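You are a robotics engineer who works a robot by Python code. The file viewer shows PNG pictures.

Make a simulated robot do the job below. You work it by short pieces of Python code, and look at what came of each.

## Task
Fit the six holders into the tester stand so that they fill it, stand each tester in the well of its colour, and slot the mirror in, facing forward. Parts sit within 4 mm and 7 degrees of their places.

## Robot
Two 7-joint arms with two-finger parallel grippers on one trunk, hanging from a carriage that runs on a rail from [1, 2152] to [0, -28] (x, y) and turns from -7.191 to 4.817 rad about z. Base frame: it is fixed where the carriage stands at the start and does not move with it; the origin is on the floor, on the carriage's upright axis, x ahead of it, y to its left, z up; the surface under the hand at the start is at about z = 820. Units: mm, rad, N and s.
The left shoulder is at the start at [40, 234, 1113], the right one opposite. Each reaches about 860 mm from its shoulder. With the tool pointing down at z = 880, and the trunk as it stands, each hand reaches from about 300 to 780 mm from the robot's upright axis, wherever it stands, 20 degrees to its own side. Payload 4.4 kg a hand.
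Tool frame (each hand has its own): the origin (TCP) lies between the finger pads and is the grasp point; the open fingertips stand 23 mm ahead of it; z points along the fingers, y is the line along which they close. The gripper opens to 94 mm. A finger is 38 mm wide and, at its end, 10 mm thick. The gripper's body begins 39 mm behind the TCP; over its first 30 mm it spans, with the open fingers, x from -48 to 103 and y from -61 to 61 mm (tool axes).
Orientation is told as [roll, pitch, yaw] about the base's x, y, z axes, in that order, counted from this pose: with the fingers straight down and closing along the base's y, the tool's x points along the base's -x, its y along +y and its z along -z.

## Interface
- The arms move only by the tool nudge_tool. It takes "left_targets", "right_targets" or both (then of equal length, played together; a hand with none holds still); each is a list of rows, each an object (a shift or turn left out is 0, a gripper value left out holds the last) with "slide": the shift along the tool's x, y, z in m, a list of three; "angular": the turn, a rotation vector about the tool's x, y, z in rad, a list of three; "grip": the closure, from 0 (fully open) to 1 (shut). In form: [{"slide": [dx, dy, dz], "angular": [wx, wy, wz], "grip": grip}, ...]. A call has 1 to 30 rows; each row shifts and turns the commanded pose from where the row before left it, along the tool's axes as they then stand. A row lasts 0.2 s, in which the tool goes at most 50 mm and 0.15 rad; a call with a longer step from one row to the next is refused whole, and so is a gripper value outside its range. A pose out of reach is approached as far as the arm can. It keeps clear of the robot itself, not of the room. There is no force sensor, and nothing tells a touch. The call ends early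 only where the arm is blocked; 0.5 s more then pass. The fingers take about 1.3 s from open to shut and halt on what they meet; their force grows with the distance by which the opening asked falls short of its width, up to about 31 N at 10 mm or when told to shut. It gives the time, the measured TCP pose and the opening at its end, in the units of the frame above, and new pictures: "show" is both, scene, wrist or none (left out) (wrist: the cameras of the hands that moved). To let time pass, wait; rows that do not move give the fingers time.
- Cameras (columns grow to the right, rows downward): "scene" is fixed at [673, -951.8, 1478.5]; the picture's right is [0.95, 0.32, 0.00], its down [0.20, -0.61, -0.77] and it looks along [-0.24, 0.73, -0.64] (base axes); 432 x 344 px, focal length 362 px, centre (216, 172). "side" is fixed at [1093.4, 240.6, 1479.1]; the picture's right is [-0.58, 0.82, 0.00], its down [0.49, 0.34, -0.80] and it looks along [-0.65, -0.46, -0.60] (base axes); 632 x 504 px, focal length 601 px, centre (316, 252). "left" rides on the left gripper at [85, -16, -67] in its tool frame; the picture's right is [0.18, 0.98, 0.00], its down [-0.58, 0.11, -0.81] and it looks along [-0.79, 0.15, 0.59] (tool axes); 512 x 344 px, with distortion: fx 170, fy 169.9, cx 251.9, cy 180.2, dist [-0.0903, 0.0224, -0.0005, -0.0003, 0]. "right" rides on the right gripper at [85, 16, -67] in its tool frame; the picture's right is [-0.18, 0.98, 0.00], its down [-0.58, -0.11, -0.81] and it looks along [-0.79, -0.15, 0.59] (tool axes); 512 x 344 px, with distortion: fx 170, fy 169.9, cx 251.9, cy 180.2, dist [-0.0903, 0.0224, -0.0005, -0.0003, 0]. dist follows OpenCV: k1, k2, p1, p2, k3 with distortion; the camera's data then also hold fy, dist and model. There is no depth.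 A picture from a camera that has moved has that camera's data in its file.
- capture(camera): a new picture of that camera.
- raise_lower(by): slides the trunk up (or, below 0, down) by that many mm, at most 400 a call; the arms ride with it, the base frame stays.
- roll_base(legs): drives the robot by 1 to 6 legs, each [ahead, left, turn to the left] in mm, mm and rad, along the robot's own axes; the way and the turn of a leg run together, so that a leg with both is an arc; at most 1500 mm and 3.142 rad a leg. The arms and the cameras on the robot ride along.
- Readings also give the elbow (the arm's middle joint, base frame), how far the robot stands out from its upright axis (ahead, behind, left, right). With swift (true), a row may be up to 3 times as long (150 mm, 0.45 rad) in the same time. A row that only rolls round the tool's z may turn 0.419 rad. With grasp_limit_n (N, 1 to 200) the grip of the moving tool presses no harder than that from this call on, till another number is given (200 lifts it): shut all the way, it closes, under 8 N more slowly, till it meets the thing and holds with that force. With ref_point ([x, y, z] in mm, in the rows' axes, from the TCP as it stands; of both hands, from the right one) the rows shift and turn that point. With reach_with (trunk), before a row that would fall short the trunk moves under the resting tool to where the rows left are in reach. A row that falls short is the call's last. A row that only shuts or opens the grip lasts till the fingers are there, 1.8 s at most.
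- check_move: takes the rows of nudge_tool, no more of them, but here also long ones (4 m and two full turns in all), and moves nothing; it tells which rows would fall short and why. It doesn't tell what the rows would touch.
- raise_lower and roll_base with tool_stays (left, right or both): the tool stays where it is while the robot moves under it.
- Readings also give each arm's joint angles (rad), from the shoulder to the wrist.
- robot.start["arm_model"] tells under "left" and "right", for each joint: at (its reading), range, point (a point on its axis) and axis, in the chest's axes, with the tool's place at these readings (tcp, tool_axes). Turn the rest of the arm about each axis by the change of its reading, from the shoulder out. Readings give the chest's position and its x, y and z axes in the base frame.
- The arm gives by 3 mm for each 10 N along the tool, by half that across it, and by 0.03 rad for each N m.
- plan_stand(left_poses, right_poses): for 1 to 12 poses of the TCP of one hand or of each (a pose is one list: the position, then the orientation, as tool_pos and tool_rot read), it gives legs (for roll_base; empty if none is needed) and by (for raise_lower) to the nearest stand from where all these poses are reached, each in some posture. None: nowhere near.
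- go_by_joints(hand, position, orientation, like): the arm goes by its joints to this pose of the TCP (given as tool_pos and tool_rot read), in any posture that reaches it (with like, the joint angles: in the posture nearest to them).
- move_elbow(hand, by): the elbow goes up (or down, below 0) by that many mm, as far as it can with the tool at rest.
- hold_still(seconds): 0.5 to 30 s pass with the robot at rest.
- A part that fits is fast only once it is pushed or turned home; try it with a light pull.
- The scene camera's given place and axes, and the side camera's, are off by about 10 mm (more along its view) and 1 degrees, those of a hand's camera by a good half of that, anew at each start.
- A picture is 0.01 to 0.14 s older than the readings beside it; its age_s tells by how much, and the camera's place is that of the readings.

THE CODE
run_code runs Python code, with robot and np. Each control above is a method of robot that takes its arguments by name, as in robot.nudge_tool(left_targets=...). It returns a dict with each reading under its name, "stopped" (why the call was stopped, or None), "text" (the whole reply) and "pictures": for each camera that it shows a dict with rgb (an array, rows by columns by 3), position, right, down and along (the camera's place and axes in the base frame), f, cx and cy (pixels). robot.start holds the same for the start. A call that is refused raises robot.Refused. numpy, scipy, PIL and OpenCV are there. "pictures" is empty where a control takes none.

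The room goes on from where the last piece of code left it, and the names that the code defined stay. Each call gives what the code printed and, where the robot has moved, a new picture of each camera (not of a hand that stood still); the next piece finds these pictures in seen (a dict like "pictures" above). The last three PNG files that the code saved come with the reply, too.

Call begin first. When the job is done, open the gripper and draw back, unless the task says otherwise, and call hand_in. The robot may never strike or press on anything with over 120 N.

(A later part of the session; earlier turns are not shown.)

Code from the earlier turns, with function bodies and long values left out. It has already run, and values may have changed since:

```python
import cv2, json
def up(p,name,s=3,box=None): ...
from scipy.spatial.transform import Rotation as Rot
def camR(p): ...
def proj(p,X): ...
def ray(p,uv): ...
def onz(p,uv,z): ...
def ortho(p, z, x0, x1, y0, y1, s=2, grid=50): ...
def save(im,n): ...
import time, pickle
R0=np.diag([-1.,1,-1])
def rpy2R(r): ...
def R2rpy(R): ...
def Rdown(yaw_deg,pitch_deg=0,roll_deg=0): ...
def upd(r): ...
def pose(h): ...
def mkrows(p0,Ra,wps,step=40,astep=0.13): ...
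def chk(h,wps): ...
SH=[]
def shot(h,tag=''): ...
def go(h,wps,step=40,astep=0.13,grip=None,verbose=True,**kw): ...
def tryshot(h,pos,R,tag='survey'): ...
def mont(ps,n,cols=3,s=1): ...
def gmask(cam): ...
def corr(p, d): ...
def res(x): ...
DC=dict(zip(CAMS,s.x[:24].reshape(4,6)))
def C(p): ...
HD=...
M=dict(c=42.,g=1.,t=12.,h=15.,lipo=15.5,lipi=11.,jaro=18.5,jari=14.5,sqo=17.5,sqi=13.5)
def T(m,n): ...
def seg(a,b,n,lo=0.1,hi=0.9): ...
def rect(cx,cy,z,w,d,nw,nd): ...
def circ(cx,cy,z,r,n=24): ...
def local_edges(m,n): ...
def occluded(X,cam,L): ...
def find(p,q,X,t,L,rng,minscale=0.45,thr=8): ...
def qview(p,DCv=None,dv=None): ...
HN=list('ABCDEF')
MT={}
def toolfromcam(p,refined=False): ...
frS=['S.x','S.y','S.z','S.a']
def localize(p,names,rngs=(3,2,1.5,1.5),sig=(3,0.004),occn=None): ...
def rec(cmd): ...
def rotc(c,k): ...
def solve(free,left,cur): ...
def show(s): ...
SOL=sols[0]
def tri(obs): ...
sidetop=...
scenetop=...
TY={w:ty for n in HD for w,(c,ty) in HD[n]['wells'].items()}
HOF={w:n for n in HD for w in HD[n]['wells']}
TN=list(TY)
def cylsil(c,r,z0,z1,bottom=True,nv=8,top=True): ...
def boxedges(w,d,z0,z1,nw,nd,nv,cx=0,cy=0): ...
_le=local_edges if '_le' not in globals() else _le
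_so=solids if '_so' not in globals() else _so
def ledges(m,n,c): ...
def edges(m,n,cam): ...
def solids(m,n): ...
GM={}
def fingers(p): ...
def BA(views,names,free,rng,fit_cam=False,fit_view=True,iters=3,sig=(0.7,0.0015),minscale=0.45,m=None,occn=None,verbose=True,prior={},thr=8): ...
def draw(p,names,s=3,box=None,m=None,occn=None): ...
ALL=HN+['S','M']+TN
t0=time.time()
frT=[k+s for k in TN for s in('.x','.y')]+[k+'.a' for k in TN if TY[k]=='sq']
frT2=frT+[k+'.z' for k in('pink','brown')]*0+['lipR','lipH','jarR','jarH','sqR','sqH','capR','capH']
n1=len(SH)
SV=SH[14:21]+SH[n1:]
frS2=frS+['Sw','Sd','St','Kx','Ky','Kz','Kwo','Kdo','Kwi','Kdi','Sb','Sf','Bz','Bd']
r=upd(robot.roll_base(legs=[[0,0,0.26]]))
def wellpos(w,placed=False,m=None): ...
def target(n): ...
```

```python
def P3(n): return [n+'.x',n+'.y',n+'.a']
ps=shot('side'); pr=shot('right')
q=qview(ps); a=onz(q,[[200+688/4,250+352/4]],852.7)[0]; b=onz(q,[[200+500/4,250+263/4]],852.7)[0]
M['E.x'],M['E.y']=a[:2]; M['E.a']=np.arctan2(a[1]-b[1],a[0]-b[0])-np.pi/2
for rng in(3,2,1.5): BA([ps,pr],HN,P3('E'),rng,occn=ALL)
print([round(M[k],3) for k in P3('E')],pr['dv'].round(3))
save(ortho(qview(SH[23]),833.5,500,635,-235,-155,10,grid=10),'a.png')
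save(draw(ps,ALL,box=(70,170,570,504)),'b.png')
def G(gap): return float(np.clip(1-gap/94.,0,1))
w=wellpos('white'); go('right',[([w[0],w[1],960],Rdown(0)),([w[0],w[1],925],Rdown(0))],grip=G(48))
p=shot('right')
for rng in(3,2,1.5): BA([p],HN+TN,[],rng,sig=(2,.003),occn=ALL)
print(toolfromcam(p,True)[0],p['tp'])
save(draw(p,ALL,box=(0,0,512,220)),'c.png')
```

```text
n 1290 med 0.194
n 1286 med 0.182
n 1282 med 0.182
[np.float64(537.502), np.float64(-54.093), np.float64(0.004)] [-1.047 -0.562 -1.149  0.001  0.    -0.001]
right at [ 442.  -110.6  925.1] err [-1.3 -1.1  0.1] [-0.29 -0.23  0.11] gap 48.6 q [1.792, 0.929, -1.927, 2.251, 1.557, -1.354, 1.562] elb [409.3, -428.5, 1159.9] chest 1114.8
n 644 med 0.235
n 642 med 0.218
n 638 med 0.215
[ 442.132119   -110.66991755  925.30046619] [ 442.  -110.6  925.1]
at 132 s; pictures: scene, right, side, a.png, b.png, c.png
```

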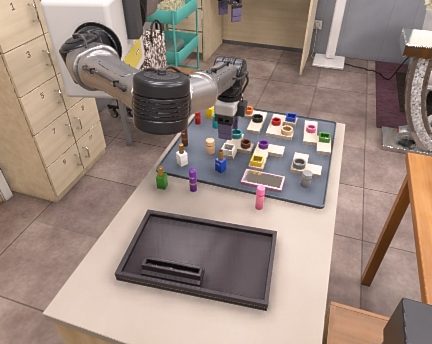

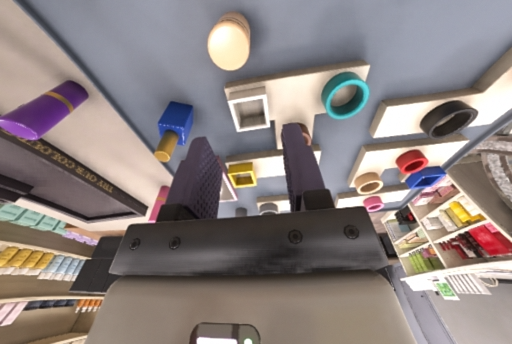

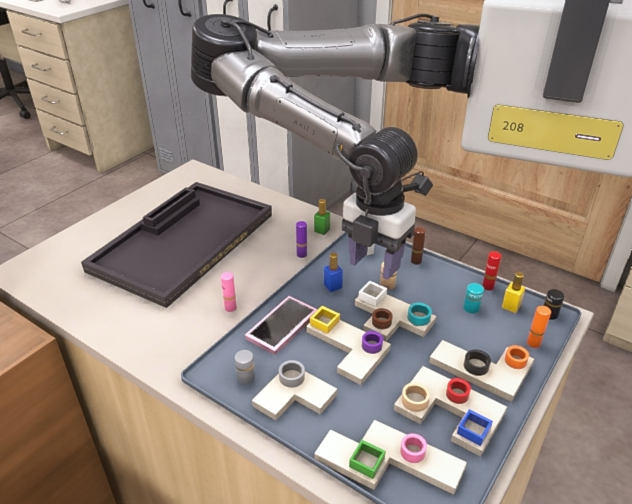

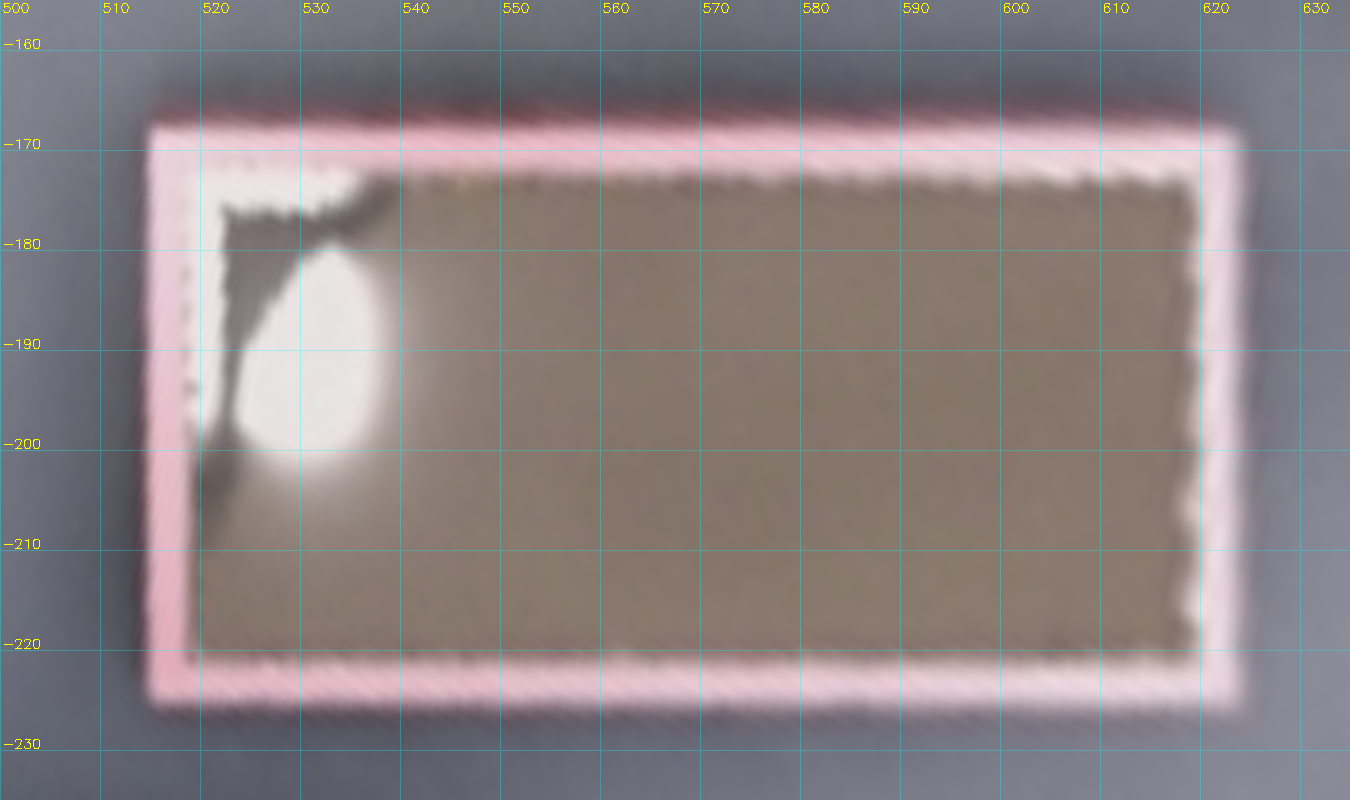

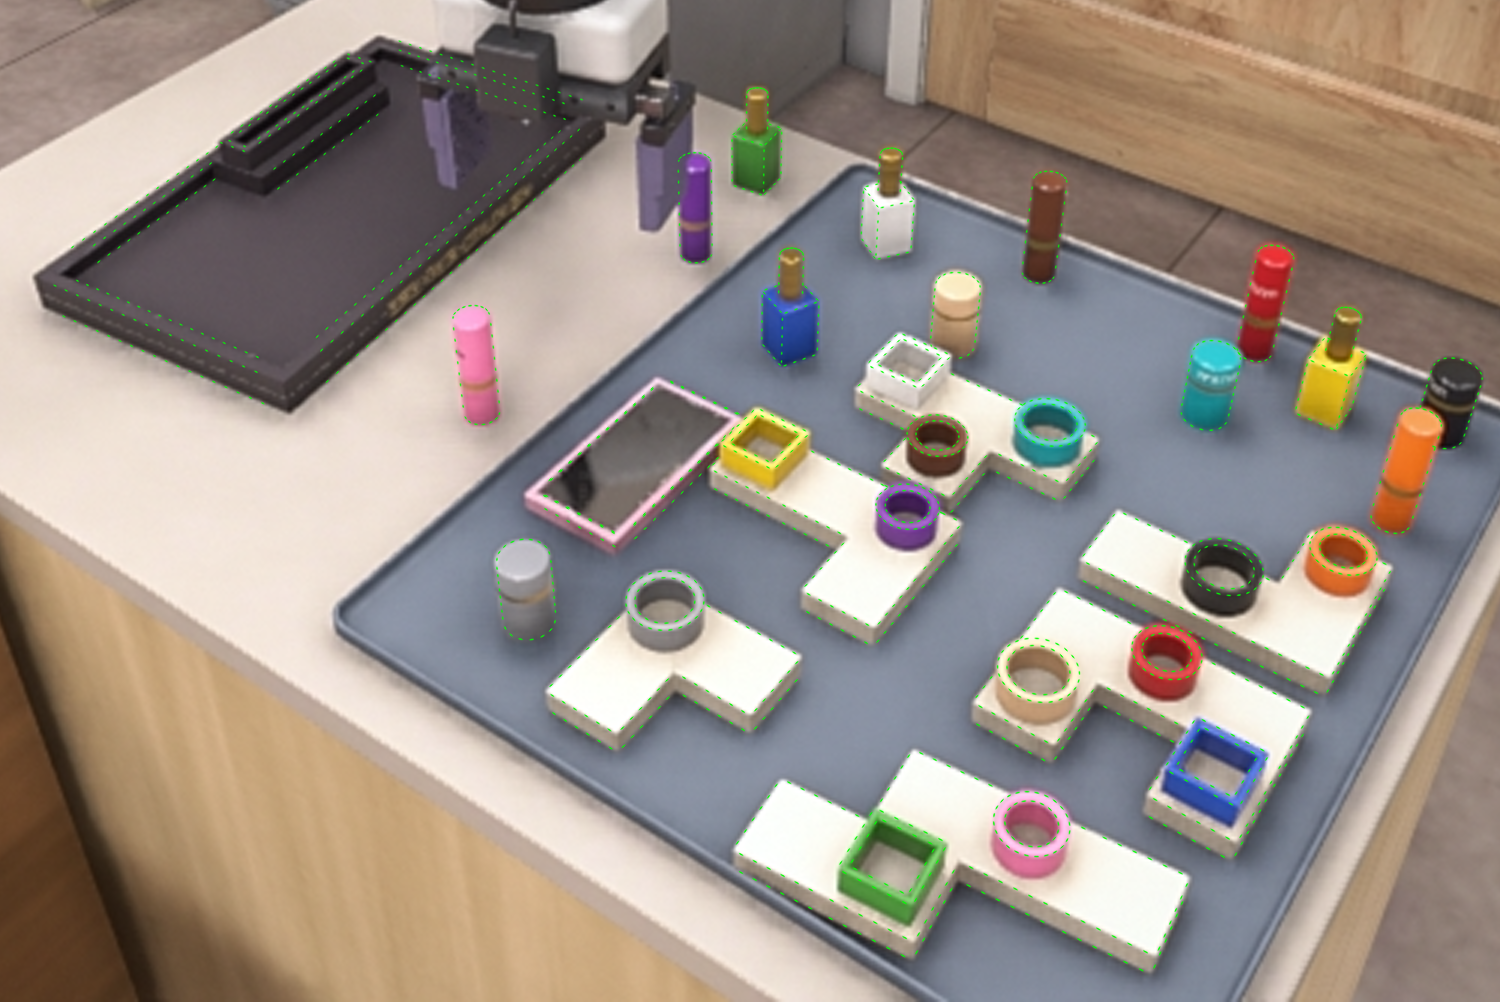

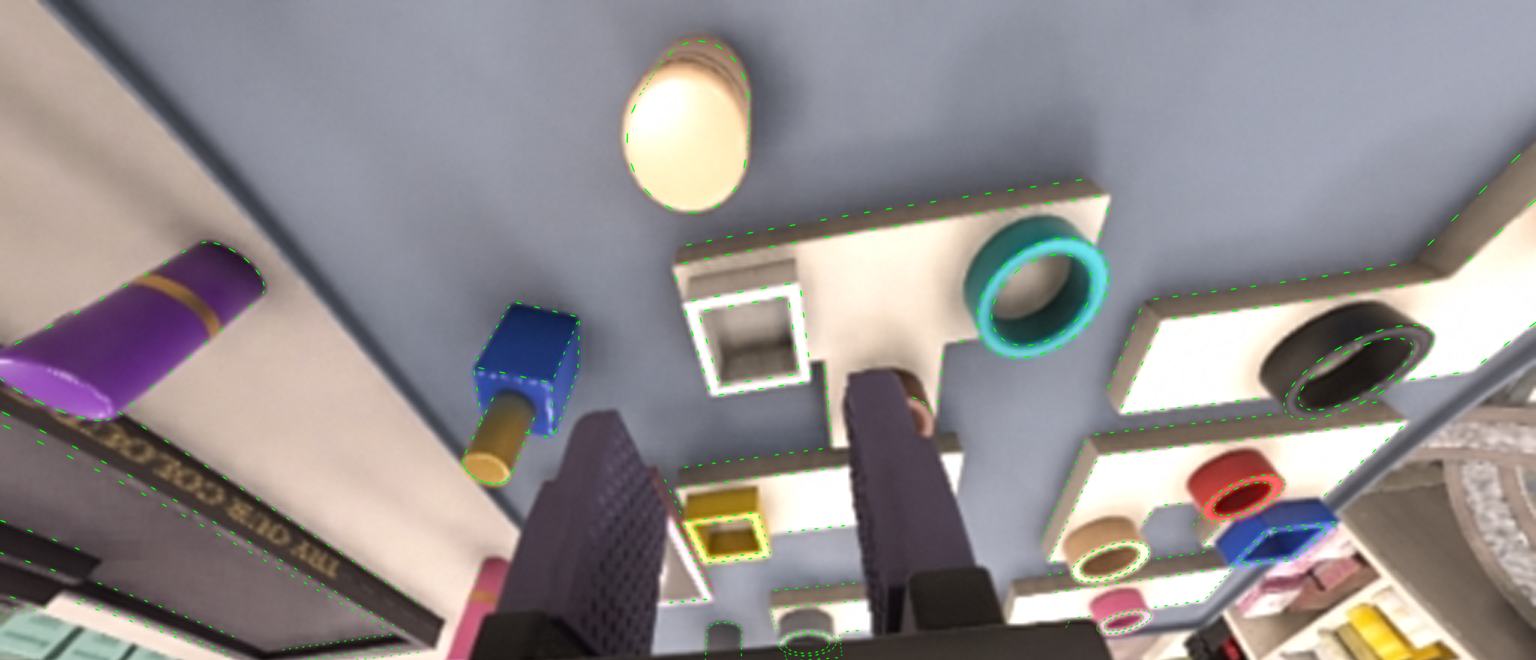

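```python
M.update({'M.x':569.3,'M.y':-196.5,'M.z':833.5,'M.a':0.,'Mw':54.8,'Md':29.,'Mf':4.3,'Mt':9.5})
for rng in(1.5,1.5): BA(SH[:34],['M'],['Mt','Mw','Md','Mf','M.x','M.y','M.z','M.a'],rng,fit_view=False,occn=ALL)
print({k:round(float(M[k]),2) for k in ['t','Mt','Mw','Md','Mf','M.x','M.y','M.z','M.a']})
HELD={}  # name -> (hand, R_in_tool, t_in_tool)
def setpose(n,R,o,m=None):
    m=M if m is None else m
    z=R[:,2]; ax=np.cross([0,0,1],z); s=np.linalg.norm(ax); rv=ax/s*np.arctan2(s,z[2]) if s>1e-9 else np.zeros(3)
    Rz=Rot.from_rotvec(rv).as_matrix().T@R
    m[n+'.rx'],m[n+'.ry']=float(rv[0]),float(rv[1]); m[n+'.a']=float(np.arctan2(Rz[1,0],Rz[0,0])); m[n+'.x'],m[n+'.y'],m[n+'.z']=map(float,o)
def P6(n): return [n+s for s in('.x','.y','.z','.a','.rx','.ry')]
def near(p,names,d=330):
    return [n for n in names if n not in HELD and (n=='S' and np.hypot(M['S.x']-p['position'][0],M['S.y']-p['position'][1])<d+60 or np.hypot(M[n+'.x']-p['position'][0],M[n+'.y']-p['position'][1])<d)]
def syncheld(p):
    tp,tR=toolfromcam(p,True)
    for n,(h,Ri,ti) in HELD.items():
        if h==p['cam']: setpose(n,tR@Ri,tp+tR@ti)
def look(h='right',static=None,rngs=(3,2,1.5),wait=0):
    if wait: upd(robot.hold_still(seconds=wait))
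    p=shot(h); SH.pop(); LOG.append(p)
    # start from the mean of camera data and tool reading
    p['dv']=np.r_[0.5*camR(p)@(p['tp']+p['tR']@MT[h][0]-p['position']),0,0,0]
    syncheld(p); st=static or near(p,ALL)
    for rng in rngs: r=BA([p],st,[],rng,sig=(1.5,.002),occn=near(p,ALL,450)+list(HELD),verbose=False); syncheld(p)
    p['fit']=r; p['pose']=toolfromcam(p,True); return p
LOG=[]
def rel(h,p,wps,step=15,astep=0.08,grip=None,**kw):
    rows=mkrows(p['pose'][0],p['pose'][1],wps,step,astep)
    if grip is not None: rows[0]['grip']=grip
    return upd(robot.nudge_tool(**{h+'_targets':rows},**kw))
def perr(p,pos,R):
    tp,tR=p['pose']; return tp-pos,np.degrees(Rot.from_matrix(tR@R.T).as_rotvec())
def servo(h,pos,R,tol=0.5,atol=0.3,n=4,static=None,p=None):
    for i in range(n+1):
        if p is None or i: p=look(h,static)
        e,a=perr(p,pos,R); print('  servo',e.round(2),a.round(2),'n',p['fit']['n'],'med',round(p['fit']['med'],2))
        if (abs(e).max()<tol and abs(a).max()<atol) or i==n: return p
        rel(h,p,[(pos,R)])
def refit(p,n,free=None,rngs=(2.5,2,1.5),prior={},fit_view=False):
    free=free or P3(n); old=[M[k] for k in free]
    for rng in rngs: r=BA([p],[n],free,rng,fit_view=False,occn=near(p,ALL,450)+list(HELD),verbose=False,prior=prior)
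    print('  refit',n,'d',np.round([(M[k]-o)*(57.3 if k[-2:] in('.a','rx','ry') else 1) for k,o in zip(free,old)],2),'n',r['n'],'inl',r['inl'],'med',round(r['med'],2)); return r
def setgrip(h,g,**kw):
    r=upd(robot.nudge_tool(**{h+'_targets':[{'grip':g}]},**kw)); r=upd(robot.hold_still(seconds=0.5)); print('  gap',r[h+'_finger_gap']); return r
def attach(n,p):
    tp,tR=p['pose']; R,o=T(M,n); HELD[n]=(p['cam'],tR.T@R,tR.T@(o-tp))
w=wellpos('white'); Rg=Rdown(np.degrees(M['D.a']))
p=look(); rel('right',p,[([w[0],w[1],883],Rg)])
p=servo('right',np.array([w[0],w[1],883]),Rg); refit(p,'D')
w=wellpos('white'); rel('right',p,[([w[0],w[1],w[2]+25.5],Rg)],step=8)
p=look(); print(perr(p,w+[0,0,25.5],Rg)); refit(p,'D')
save(draw(p,ALL,box=(0,0,512,220)),'a.png')
```

```text
n 1122 med 0.218
n 1124 med 0.221
{'t': 12.64, 'Mt': 10.0, 'Mw': 54.91, 'Md': 28.93, 'Mf': 4.75, 'M.x': 568.96, 'M.y': -196.74, 'M.z': 833.36, 'M.a': -0.0}
  servo [0.81 0.57 0.42] [ 0.17 -0.03  0.13] n 490 med 0.29
  servo [-0.01 -0.15  0.12] [0.03 0.31 0.14] n 484 med 0.26
  servo [-0.28 -0.16 -0.63] [ 0.15 -0.07 -0.35] n 486 med 0.28
  servo [-0.16  0.13 -0.27] [-0.27 -0.2   0.13] n 484 med 0.27
  refit D d [ 0.09 -0.1  -0.02] n 130 inl 93 med 0.29
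(array([ 0.20226882, -0.54364051,  1.15211655]), array([-0.0472137 ,  0.34618605,  0.14968984]))
  refit D d [ 0.   -0.13 -0.12] n 125 inl 82 med 0.36
at 135 s; pictures: scene, right, side, a.png
```

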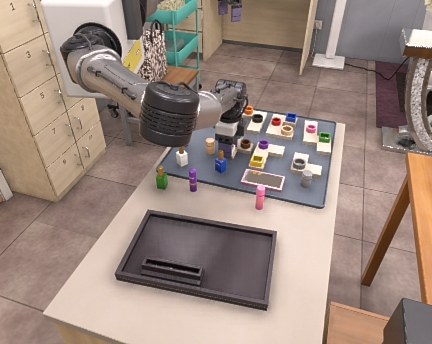

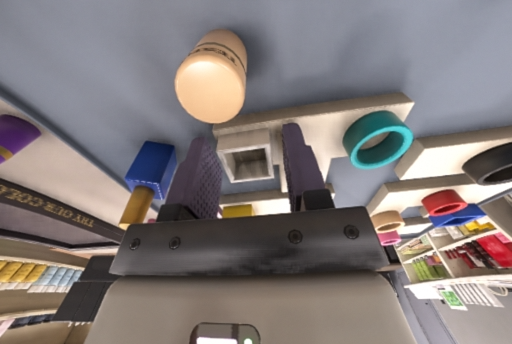

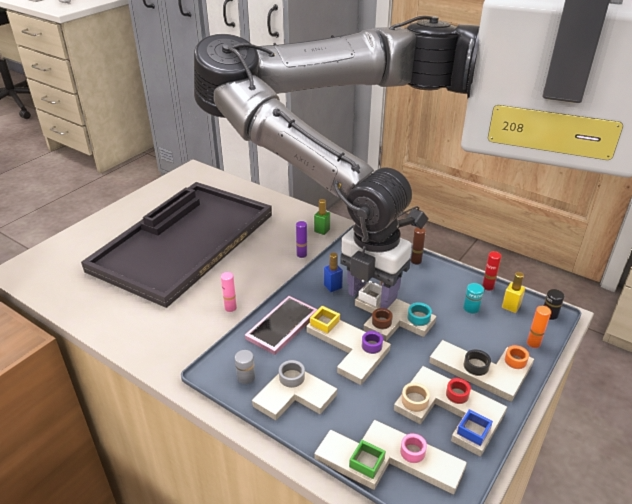

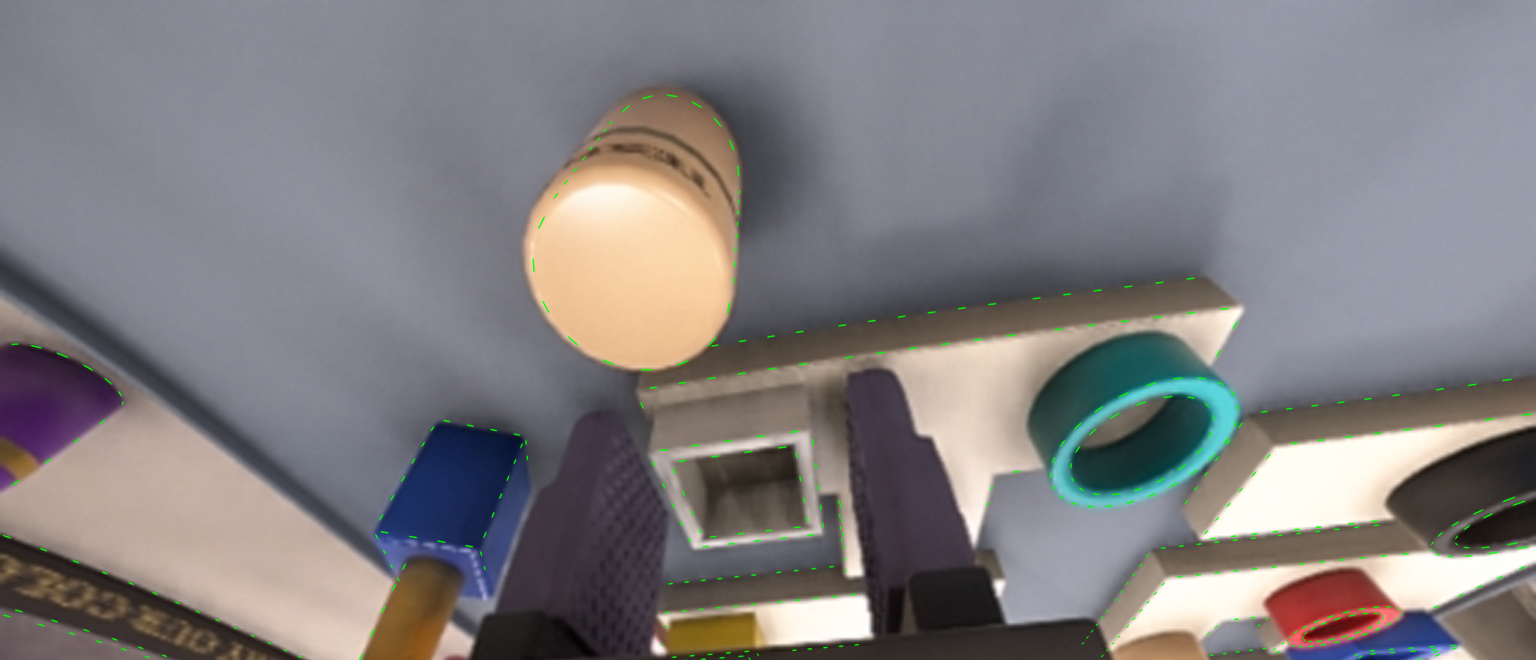

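```python
setgrip('right',1.0)
p=look(static=[n for n in near(p,ALL) if n!='D']); refit(p,'D'); attach('D',p); print(HELD['D'][2])
rel('right',p,[(p['pose'][0]+[0,0,30],p['pose'][1])],step=10)
p=look(); refit(p,'D',P6('D')); attach('D',p); print(HELD['D'][2],[round(M[k]*57.3,2) for k in('D.rx','D.ry')])
save(draw(p,ALL,box=(0,0,512,220)),'a.png')
```

```text
gap 31.9
  refit D d [ 0.04  0.57 -0.16] n 106 inl 68 med 0.33
[-0.13565874 84.59902255 25.97920673]
  refit D d [-0.33 -0.13  0.34 -0.   -0.28 -1.11] n 113 inl 77 med 0.21
[ 0.19624746 84.4736686  25.6394371 ] [-0.25, -1.02]
at 138 s; pictures: scene, right, side, a.png
```

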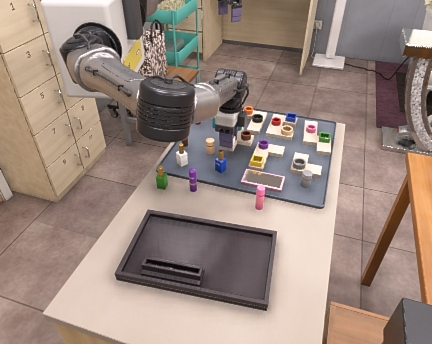

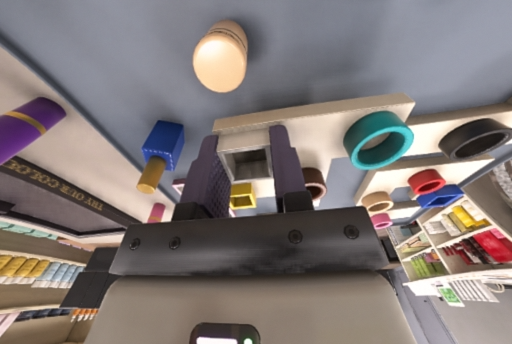

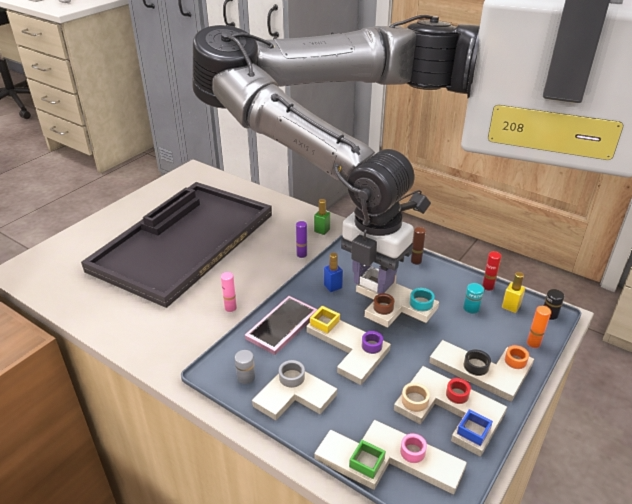

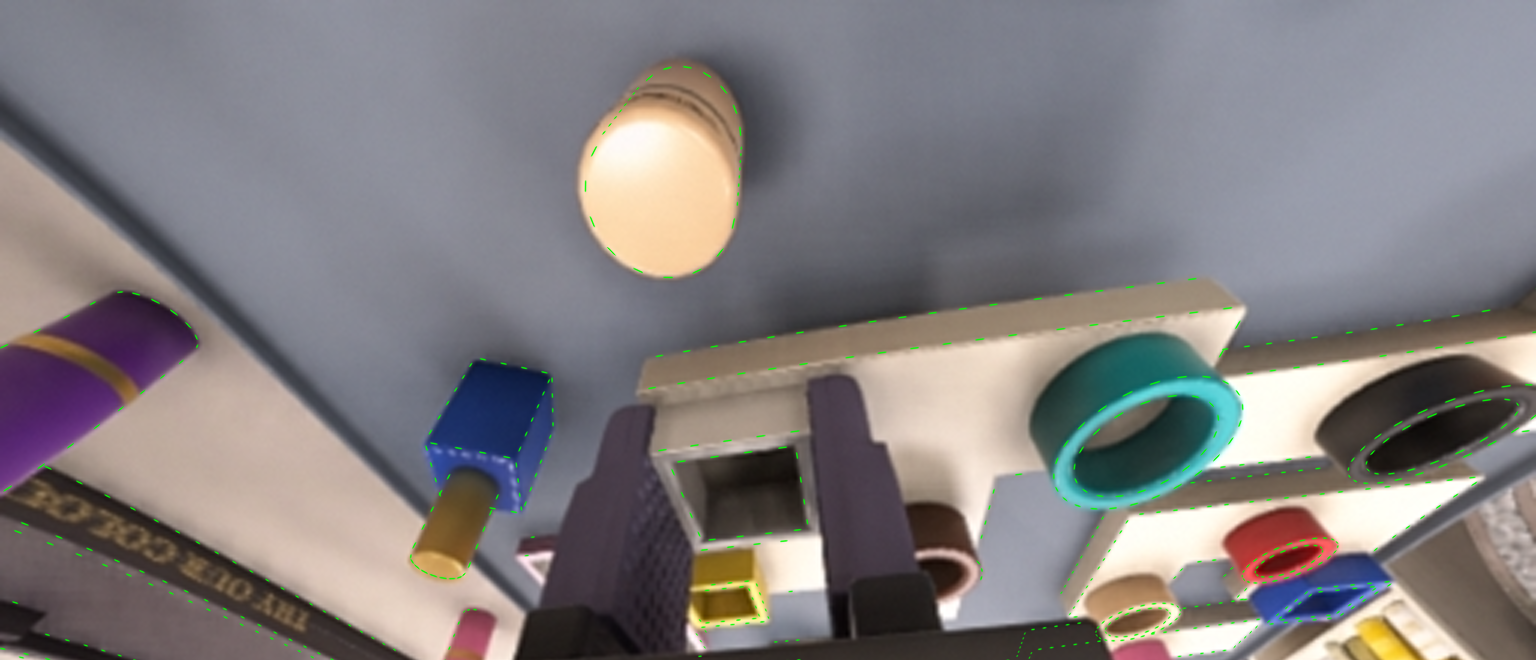

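```python
# in-hand pose from the picture taken while it still lay level on the mat
p0=LOG[-2]; M['D.rx']=M['D.ry']=0.; M.update({'D.x':443.6,'D.y':-25.1,'D.z':836.4,'D.a':-0.006}); del HELD['D']; refit(p0,'D'); attach('D',p0)
def toolfor(n,o,R):
    h,Ri,ti=HELD[n]; Rt=R@Ri.T; return np.array(o)-Rt@ti,Rt
def Rz(a): return Rot.from_euler('z',a).as_matrix()
def heldfit(p,n,sxy=1.,sz=0.3,st=0.003,rngs=(2.5,2,1.5)):
    pr={n+'.x':(M[n+'.x'],sxy),n+'.y':(M[n+'.y'],sxy),n+'.z':(M[n+'.z'],sz),n+'.rx':(M[n+'.rx'],st),n+'.ry':(M[n+'.ry'],st)}
    r=refit(p,n,P6(n),rngs=rngs,prior=pr); return r
def gripcell(n):
    return HD[n]['cells']
def objerr(n,o,R):
    Rn,on=T(M,n); cs=np.array([[c[0]*42,c[1]*42,0] for c in HD[n]['cells']]) if n in HD else np.zeros((1,3))
    Rs,_=T(M,'S'); e=((cs@Rn.T+on)-(cs@R.T+o))@Rs
    return e,np.degrees(Rot.from_matrix(Rn@R.T).as_rotvec())
def oservo(n,o,R,tol=0.3,ztol=0.8,k=5,static=None,gain=1.0):
    h=HELD[n][0]
    for i in range(k+1):
        p=look(h,static,wait=0.5); e,a=objerr(n,o,R)
        print('  oservo mean',e.mean(0).round(2),'max',abs(e).max(0).round(2),a.round(2),'n',p['fit']['n'],'med',round(p['fit']['med'],2))
        if (abs(e[:,:2]).max()<tol and abs(e[:,2]).max()<ztol) or i==k: return p
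        rel(h,p,[toolfor(n,o,R)])
o,a=target('D'); Rt=Rz(a)
tp,tR=toolfor('D',o+[0,0,45],Rt); c=pose('right')[0]
go('right',[([c[0],c[1],965],pose('right')[1]),([tp[0],tp[1],965],tR),(tp,tR)],step=30)
p=oservo('D',o+[0,0,45],Rt,tol=0.6,k=2); heldfit(p,'D')
save(draw(p,ALL,box=(0,0,512,220)),'a.png')
```

```text
refit D d [ 0.07 -0.01 -0.15] n 106 inl 66 med 0.37
right at [ 375.4 -561.3  914.6] err [-0.7  0.7  0.6] [ 0.15 -0.04 -0.09] gap 31.9 q [1.773, 2.054, -1.777, 1.958, 1.477, -1.587, 0.072] elb [48.7, -587.2, 1076.1] chest 1111.4
  oservo mean [-1.89  1.53  0.72] max [1.98 1.55 0.9 ] [ 0.25 -0.   -0.12] n 123 med 0.31
  oservo mean [ 0.51 -0.16  0.02] max [0.53 0.18 0.18] [ 0.25 -0.06 -0.02] n 124 med 0.26
  refit D d [-0.22 -0.03  0.15  0.29 -0.04  0.02] n 111 inl 66 med 0.35
at 144 s; pictures: scene, right, side, a.png
```

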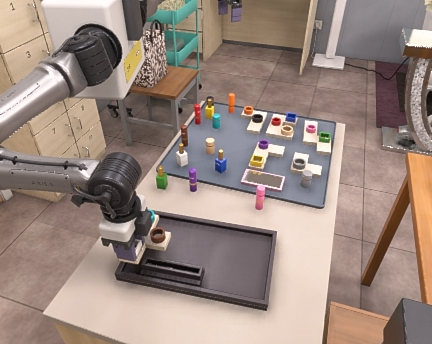

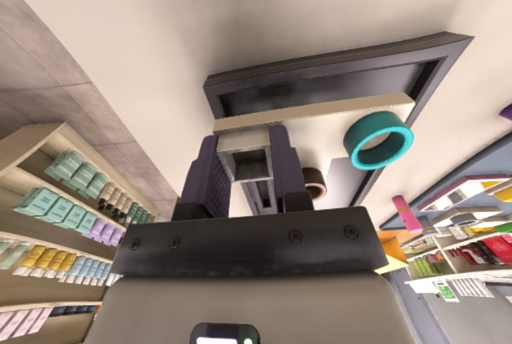

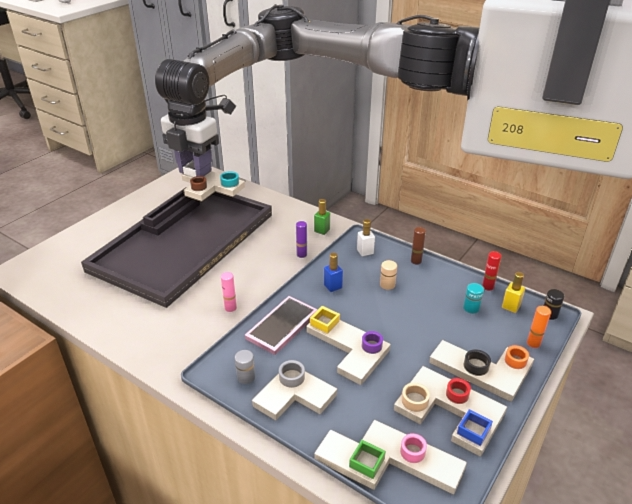

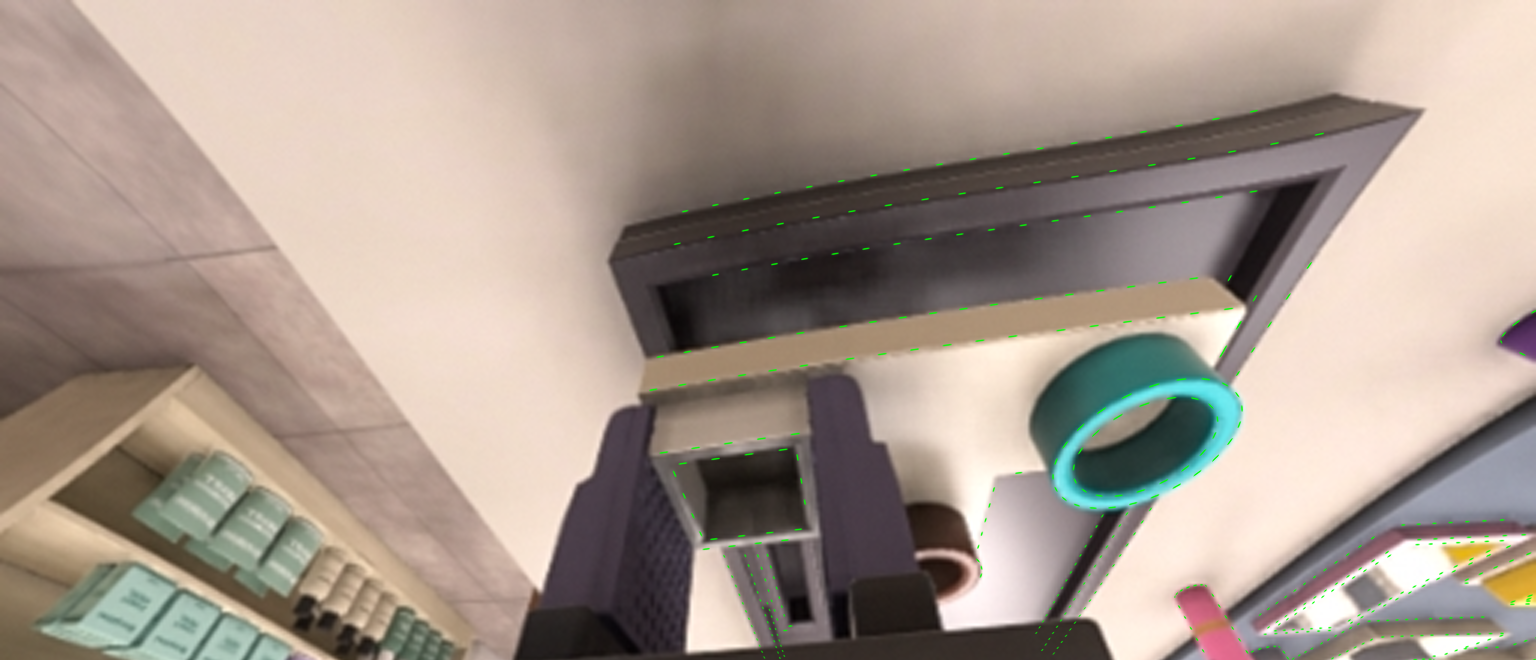

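```python
def rect(cx,cy,z,w,d,nw,nd):
    c=[(cx-w,cy-d,z),(cx+w,cy-d,z),(cx+w,cy+d,z),(cx-w,cy+d,z)]; out=[]
    for k in range(4):
        L=2*(w if k%2==0 else d); n=nw if k%2==0 else nd
        if L>100: n*=2
        lo=min(0.1,3./max(L,1)); out.append(seg(c[k],c[(k+1)%4],n,lo,1-lo))
    return out
def inhand(n):
    h,Ri,ti=HELD[n]; return ti.round(2),np.degrees(Rot.from_matrix(R0@Ri).as_euler('xyz')).round(2)
print(inhand('D')); attach('D',p); print(inhand('D'))
o,a=target('D'); o=o+[0,0,0.2]
rel('right',p,[toolfor('D',o+[0,0,19],Rt)],step=10)
p=oservo('D',o+[0,0,19],Rt,tol=0.4,k=4); heldfit(p,'D'); print(objerr('D',o,Rt)[0].round(2))
save(draw(p,ALL,box=(0,0,512,220)),'a.png')
```

```text
(array([-0.11, 84.62, 25.98]), array([ 0.04, -0.34, -0.44]))
(array([ 0.12, 84.61, 25.83]), array([-0.  , -0.32, -0.14]))
  oservo mean [-0.58 -0.25 -1.41] max [0.72 0.29 1.75] [-0.43 -0.12  0.18] n 231 med 0.27
  oservo mean [ 0.53 -0.65  0.43] max [0.76 0.82 0.55] [ 0.15  0.04 -0.32] n 230 med 0.31
  oservo mean [ 0.18  0.15 -0.04] max [0.29 0.24 0.09] [-0.1   0.08  0.15] n 227 med 0.31
  refit D d [-0.07 -0.05  0.15 -0.02 -0.03  0.02] n 112 inl 68 med 0.39
[[-0.01  0.09 19.05]
 [ 0.09  0.09 19.15]
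 [ 0.18  0.09 19.24]
 [ 0.09  0.18 19.06]]
at 147 s; pictures: scene, right, side, a.png
```

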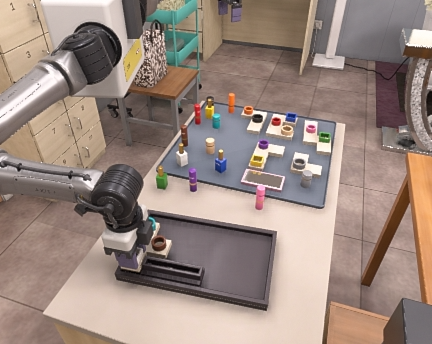

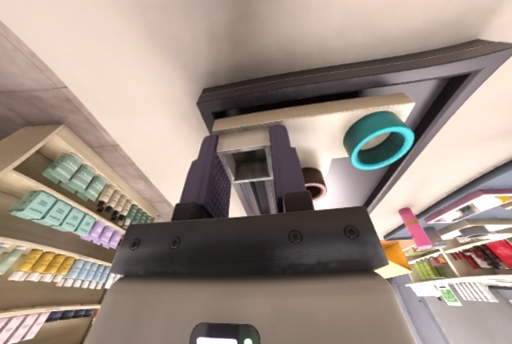

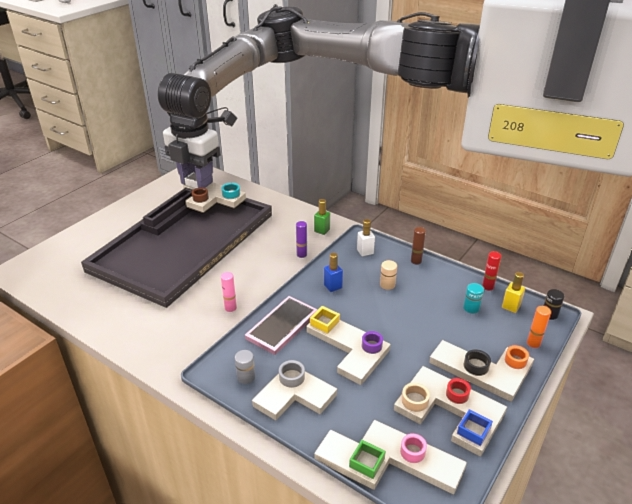

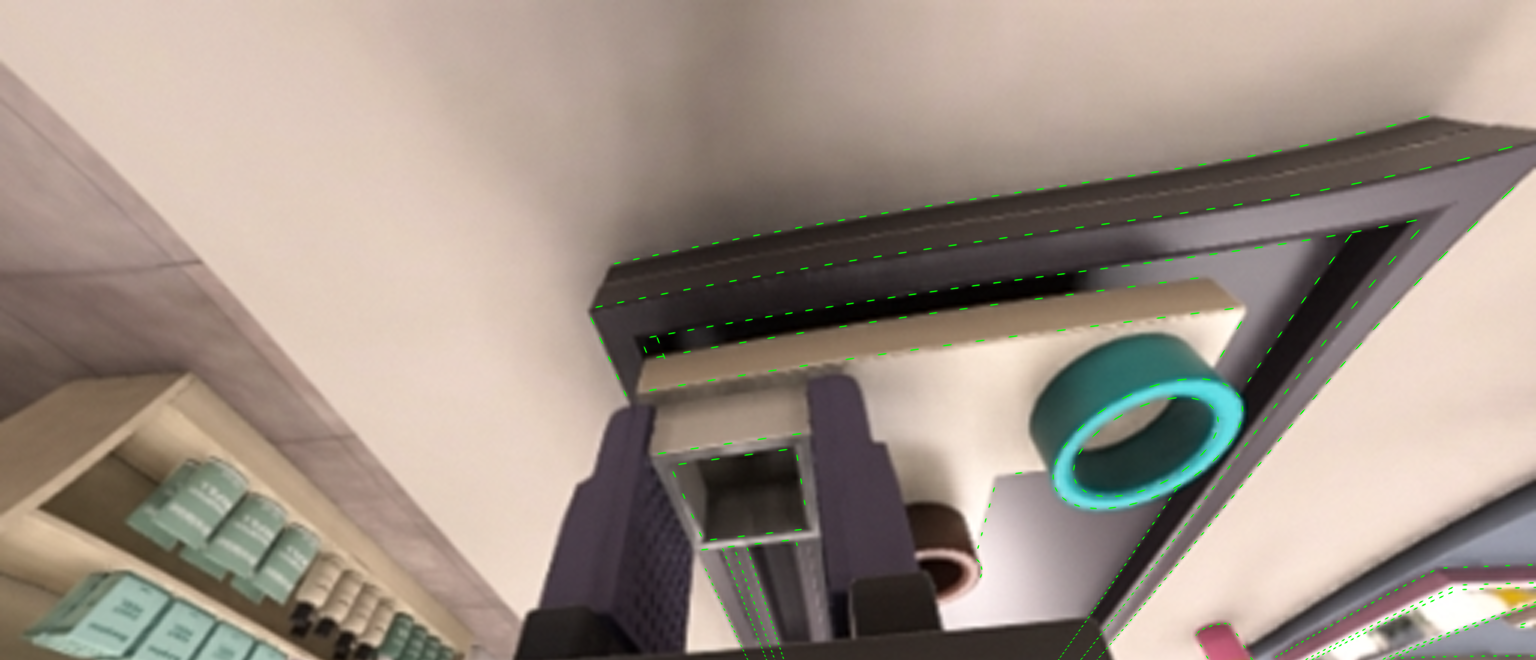

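```python
def descend(n,o,R,p,levels,static=None,maxlag=2.0):
    h=HELD[n][0]
    for dz in levels:
        rel(h,p,[toolfor(n,o+[0,0,dz],R)],step=4)
        p=look(h,static,wait=0.5); e,a=objerr(n,o+[0,0,dz],R); 
        heldfit(p,n,sz=1.,st=0.02); e2,a2=objerr(n,o+[0,0,dz],R)
        print(' level',dz,'rigid',e.mean(0).round(2),a.round(2),'seen',e2.mean(0).round(2),abs(e2).max(0).round(2),a2.round(2),'read z',round(p['tp'][2]-p['pose'][0][2],2))
        if e2[:,2].max()>maxlag: print(' BLOCKED?'); return p,False
    return p,True
attach('D',p)
p,ok=descend('D',o,Rt,p,[13,8,3,0])
save(draw(p,ALL,box=(0,0,512,220)),'a.png')
```

```text
refit D d [-0.11 -0.1   0.04 -0.05 -0.21  0.38] n 112 inl 68 med 0.33
 level 13 rigid [-0.19  0.07  0.37] [-0.07  0.02  0.22] seen [-0.35 -0.03  0.46] [0.47 0.06 0.71] [-0.28  0.4   0.16] read z -0.06
  refit D d [ 0.1  -0.09  0.11 -0.52 -0.13 -0.34] n 95 inl 64 med 0.29
 level 8 rigid [-0.35 -1.03  0.19] [-0.1   0.01 -0.34] seen [-0.64 -1.22  0.48] [1.26 1.69 0.65] [-0.23 -0.33 -0.85] read z -1.1
  refit D d [ 0.15 -0.08  0.11 -0.47 -0.19 -0.34] n 94 inl 59 med 0.28
 level 3 rigid [0.32 1.56 0.01] [-0.02  0.1   0.01] seen [0.12 1.38 0.34] [0.45 1.46 0.47] [-0.21 -0.24 -0.46] read z 0.23
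  refit D d [ 0.15 -0.08  0.1  -0.34 -0.12 -0.23] n 95 inl 58 med 0.33
 level 0 rigid [ 0.3  -0.61  1.03] [ 0.14  0.06 -0.  ] seen [ 0.2  -0.77  1.27] [0.45 0.96 1.36] [ 0.02 -0.17 -0.34] read z 0.54
at 152 s; pictures: scene, right, side, a.png
```

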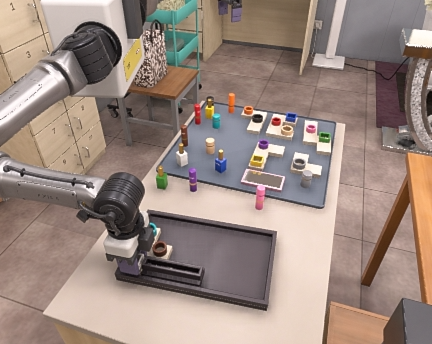

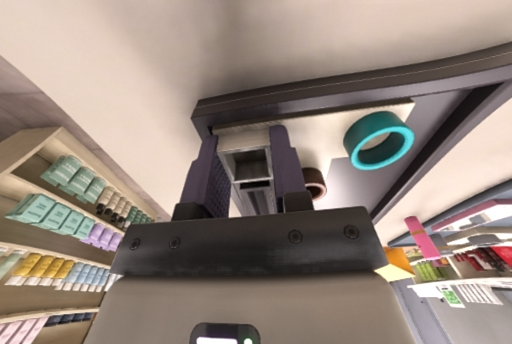

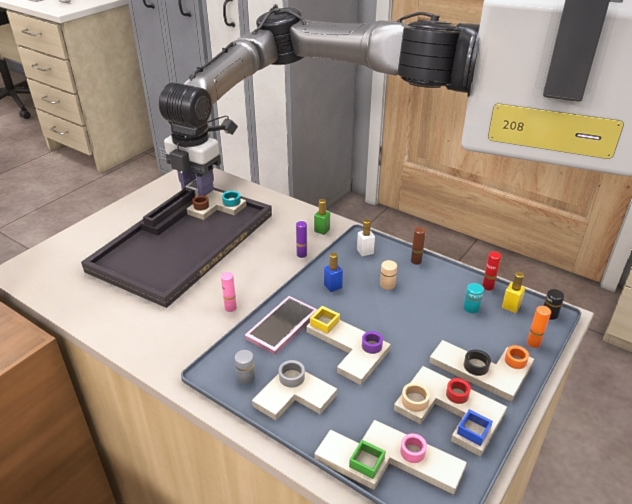

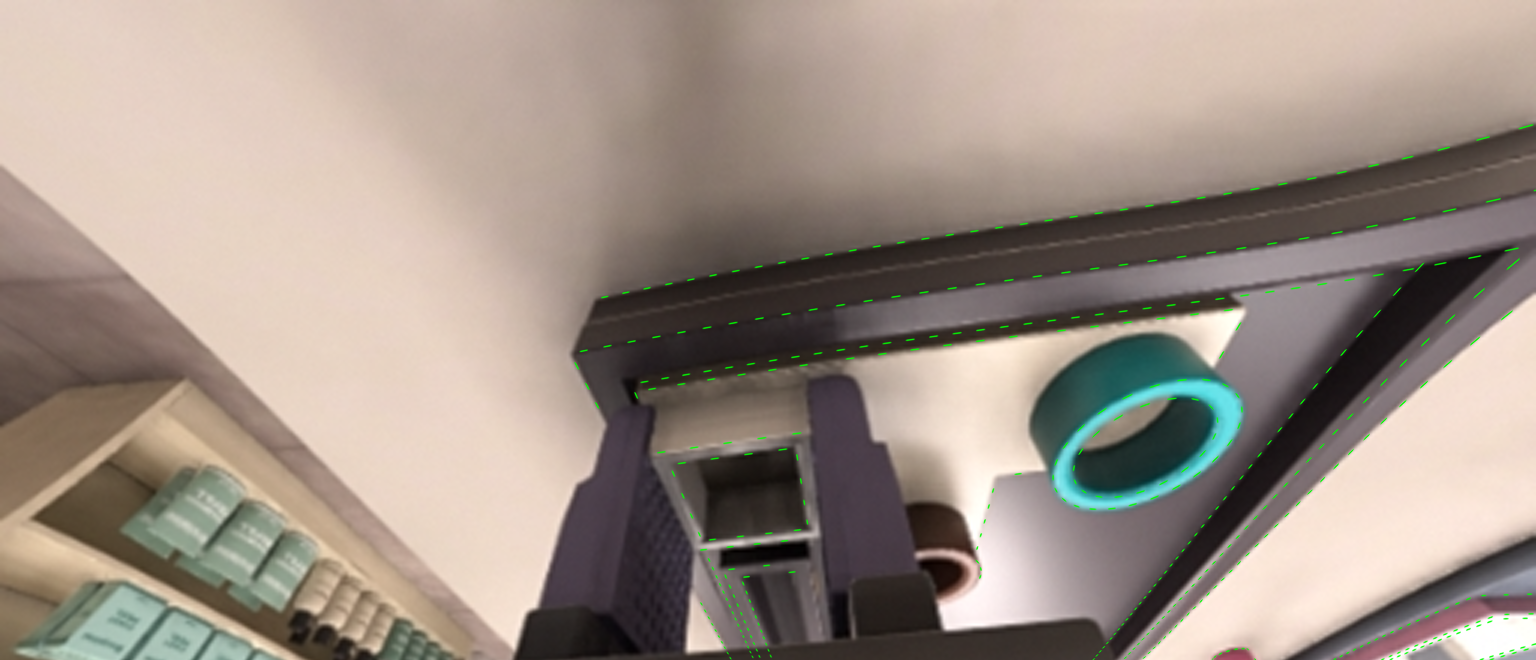

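```python
upd(robot.nudge_tool(right_targets=[{'slide':[0,0,0.0015]}]))
p=look(wait=0.5); print(objerr('D',o,Rt)[0].round(2))
setgrip('right',G(42)); del HELD['D']
upd(robot.nudge_tool(right_targets=[{'slide':[0,0,-0.015]}]*4))
M['D.rx']=M['D.ry']=0.
V=[]
for pos,R in [([430,-500,935],Rdown(5,15)),([400,-540,935],Rdown(-85,15)),([400,-480,935],Rdown(95,15))]:
    go('right',[(pos,R)]); V.append(look(static=['S'],wait=0.5))
for rng in(2.5,2,1.5): BA(V,['S','D'],P3('D')+['D.z'],rng,sig=(1,.002),occn=ALL)
print(objerr('D',*[target('D')[0],Rt]))
save(np.vstack([draw(p,['S','D'],box=(0,0,512,190)) for p in V]),'a.png')
up(V[2],'b.png',6,(150,0,400,170))
```

```text
[[ 0.33 -0.61  1.13]
 [ 0.34 -0.61  1.03]
 [ 0.35 -0.61  0.93]
 [ 0.34 -0.6   0.96]]
  gap 42.0
right at [ 430.7 -499.6  934.5] err [ 0.7  0.4 -0.5] [-0.3   0.22 -0.23] gap 42.0 q [1.737, 1.756, -1.773, 1.871, 1.606, -1.798, 0.304] elb [159.5, -584.4, 1099.7] chest 1115.2
right at [ 400.3 -541.1  934.8] err [ 0.3 -1.1 -0.2] [ 0.3  -0.03  0.3 ] gap 42.0 q [1.812, 1.984, -1.77, 1.833, 1.751, -1.609, 1.604] elb [74.3, -589.9, 1080.8] chest 1115.4
right at [ 398.8 -479.1  934.6] err [-1.2  0.9 -0.4] [-0.14  0.15  0.24] gap 42.0 q [1.705, 1.894, -1.751, 2.218, 1.272, -1.682, -1.084] elb [109.4, -593.0, 1098.1] chest 1117.1
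n 1469 med 0.328
n 1464 med 0.247
n 1440 med 0.231
(array([[ 0.17242755, -0.7376706 ,  1.19372463],
       [ 0.13453597, -0.73765351,  1.19372463],
       [ 0.0966444 , -0.73763641,  1.19372463],
       [ 0.13451888, -0.77554508,  1.19372463]]), array([ 0.        ,  0.        , -0.05169113]))
at 167 s; pictures: scene, right, side, a.png, b.png
```

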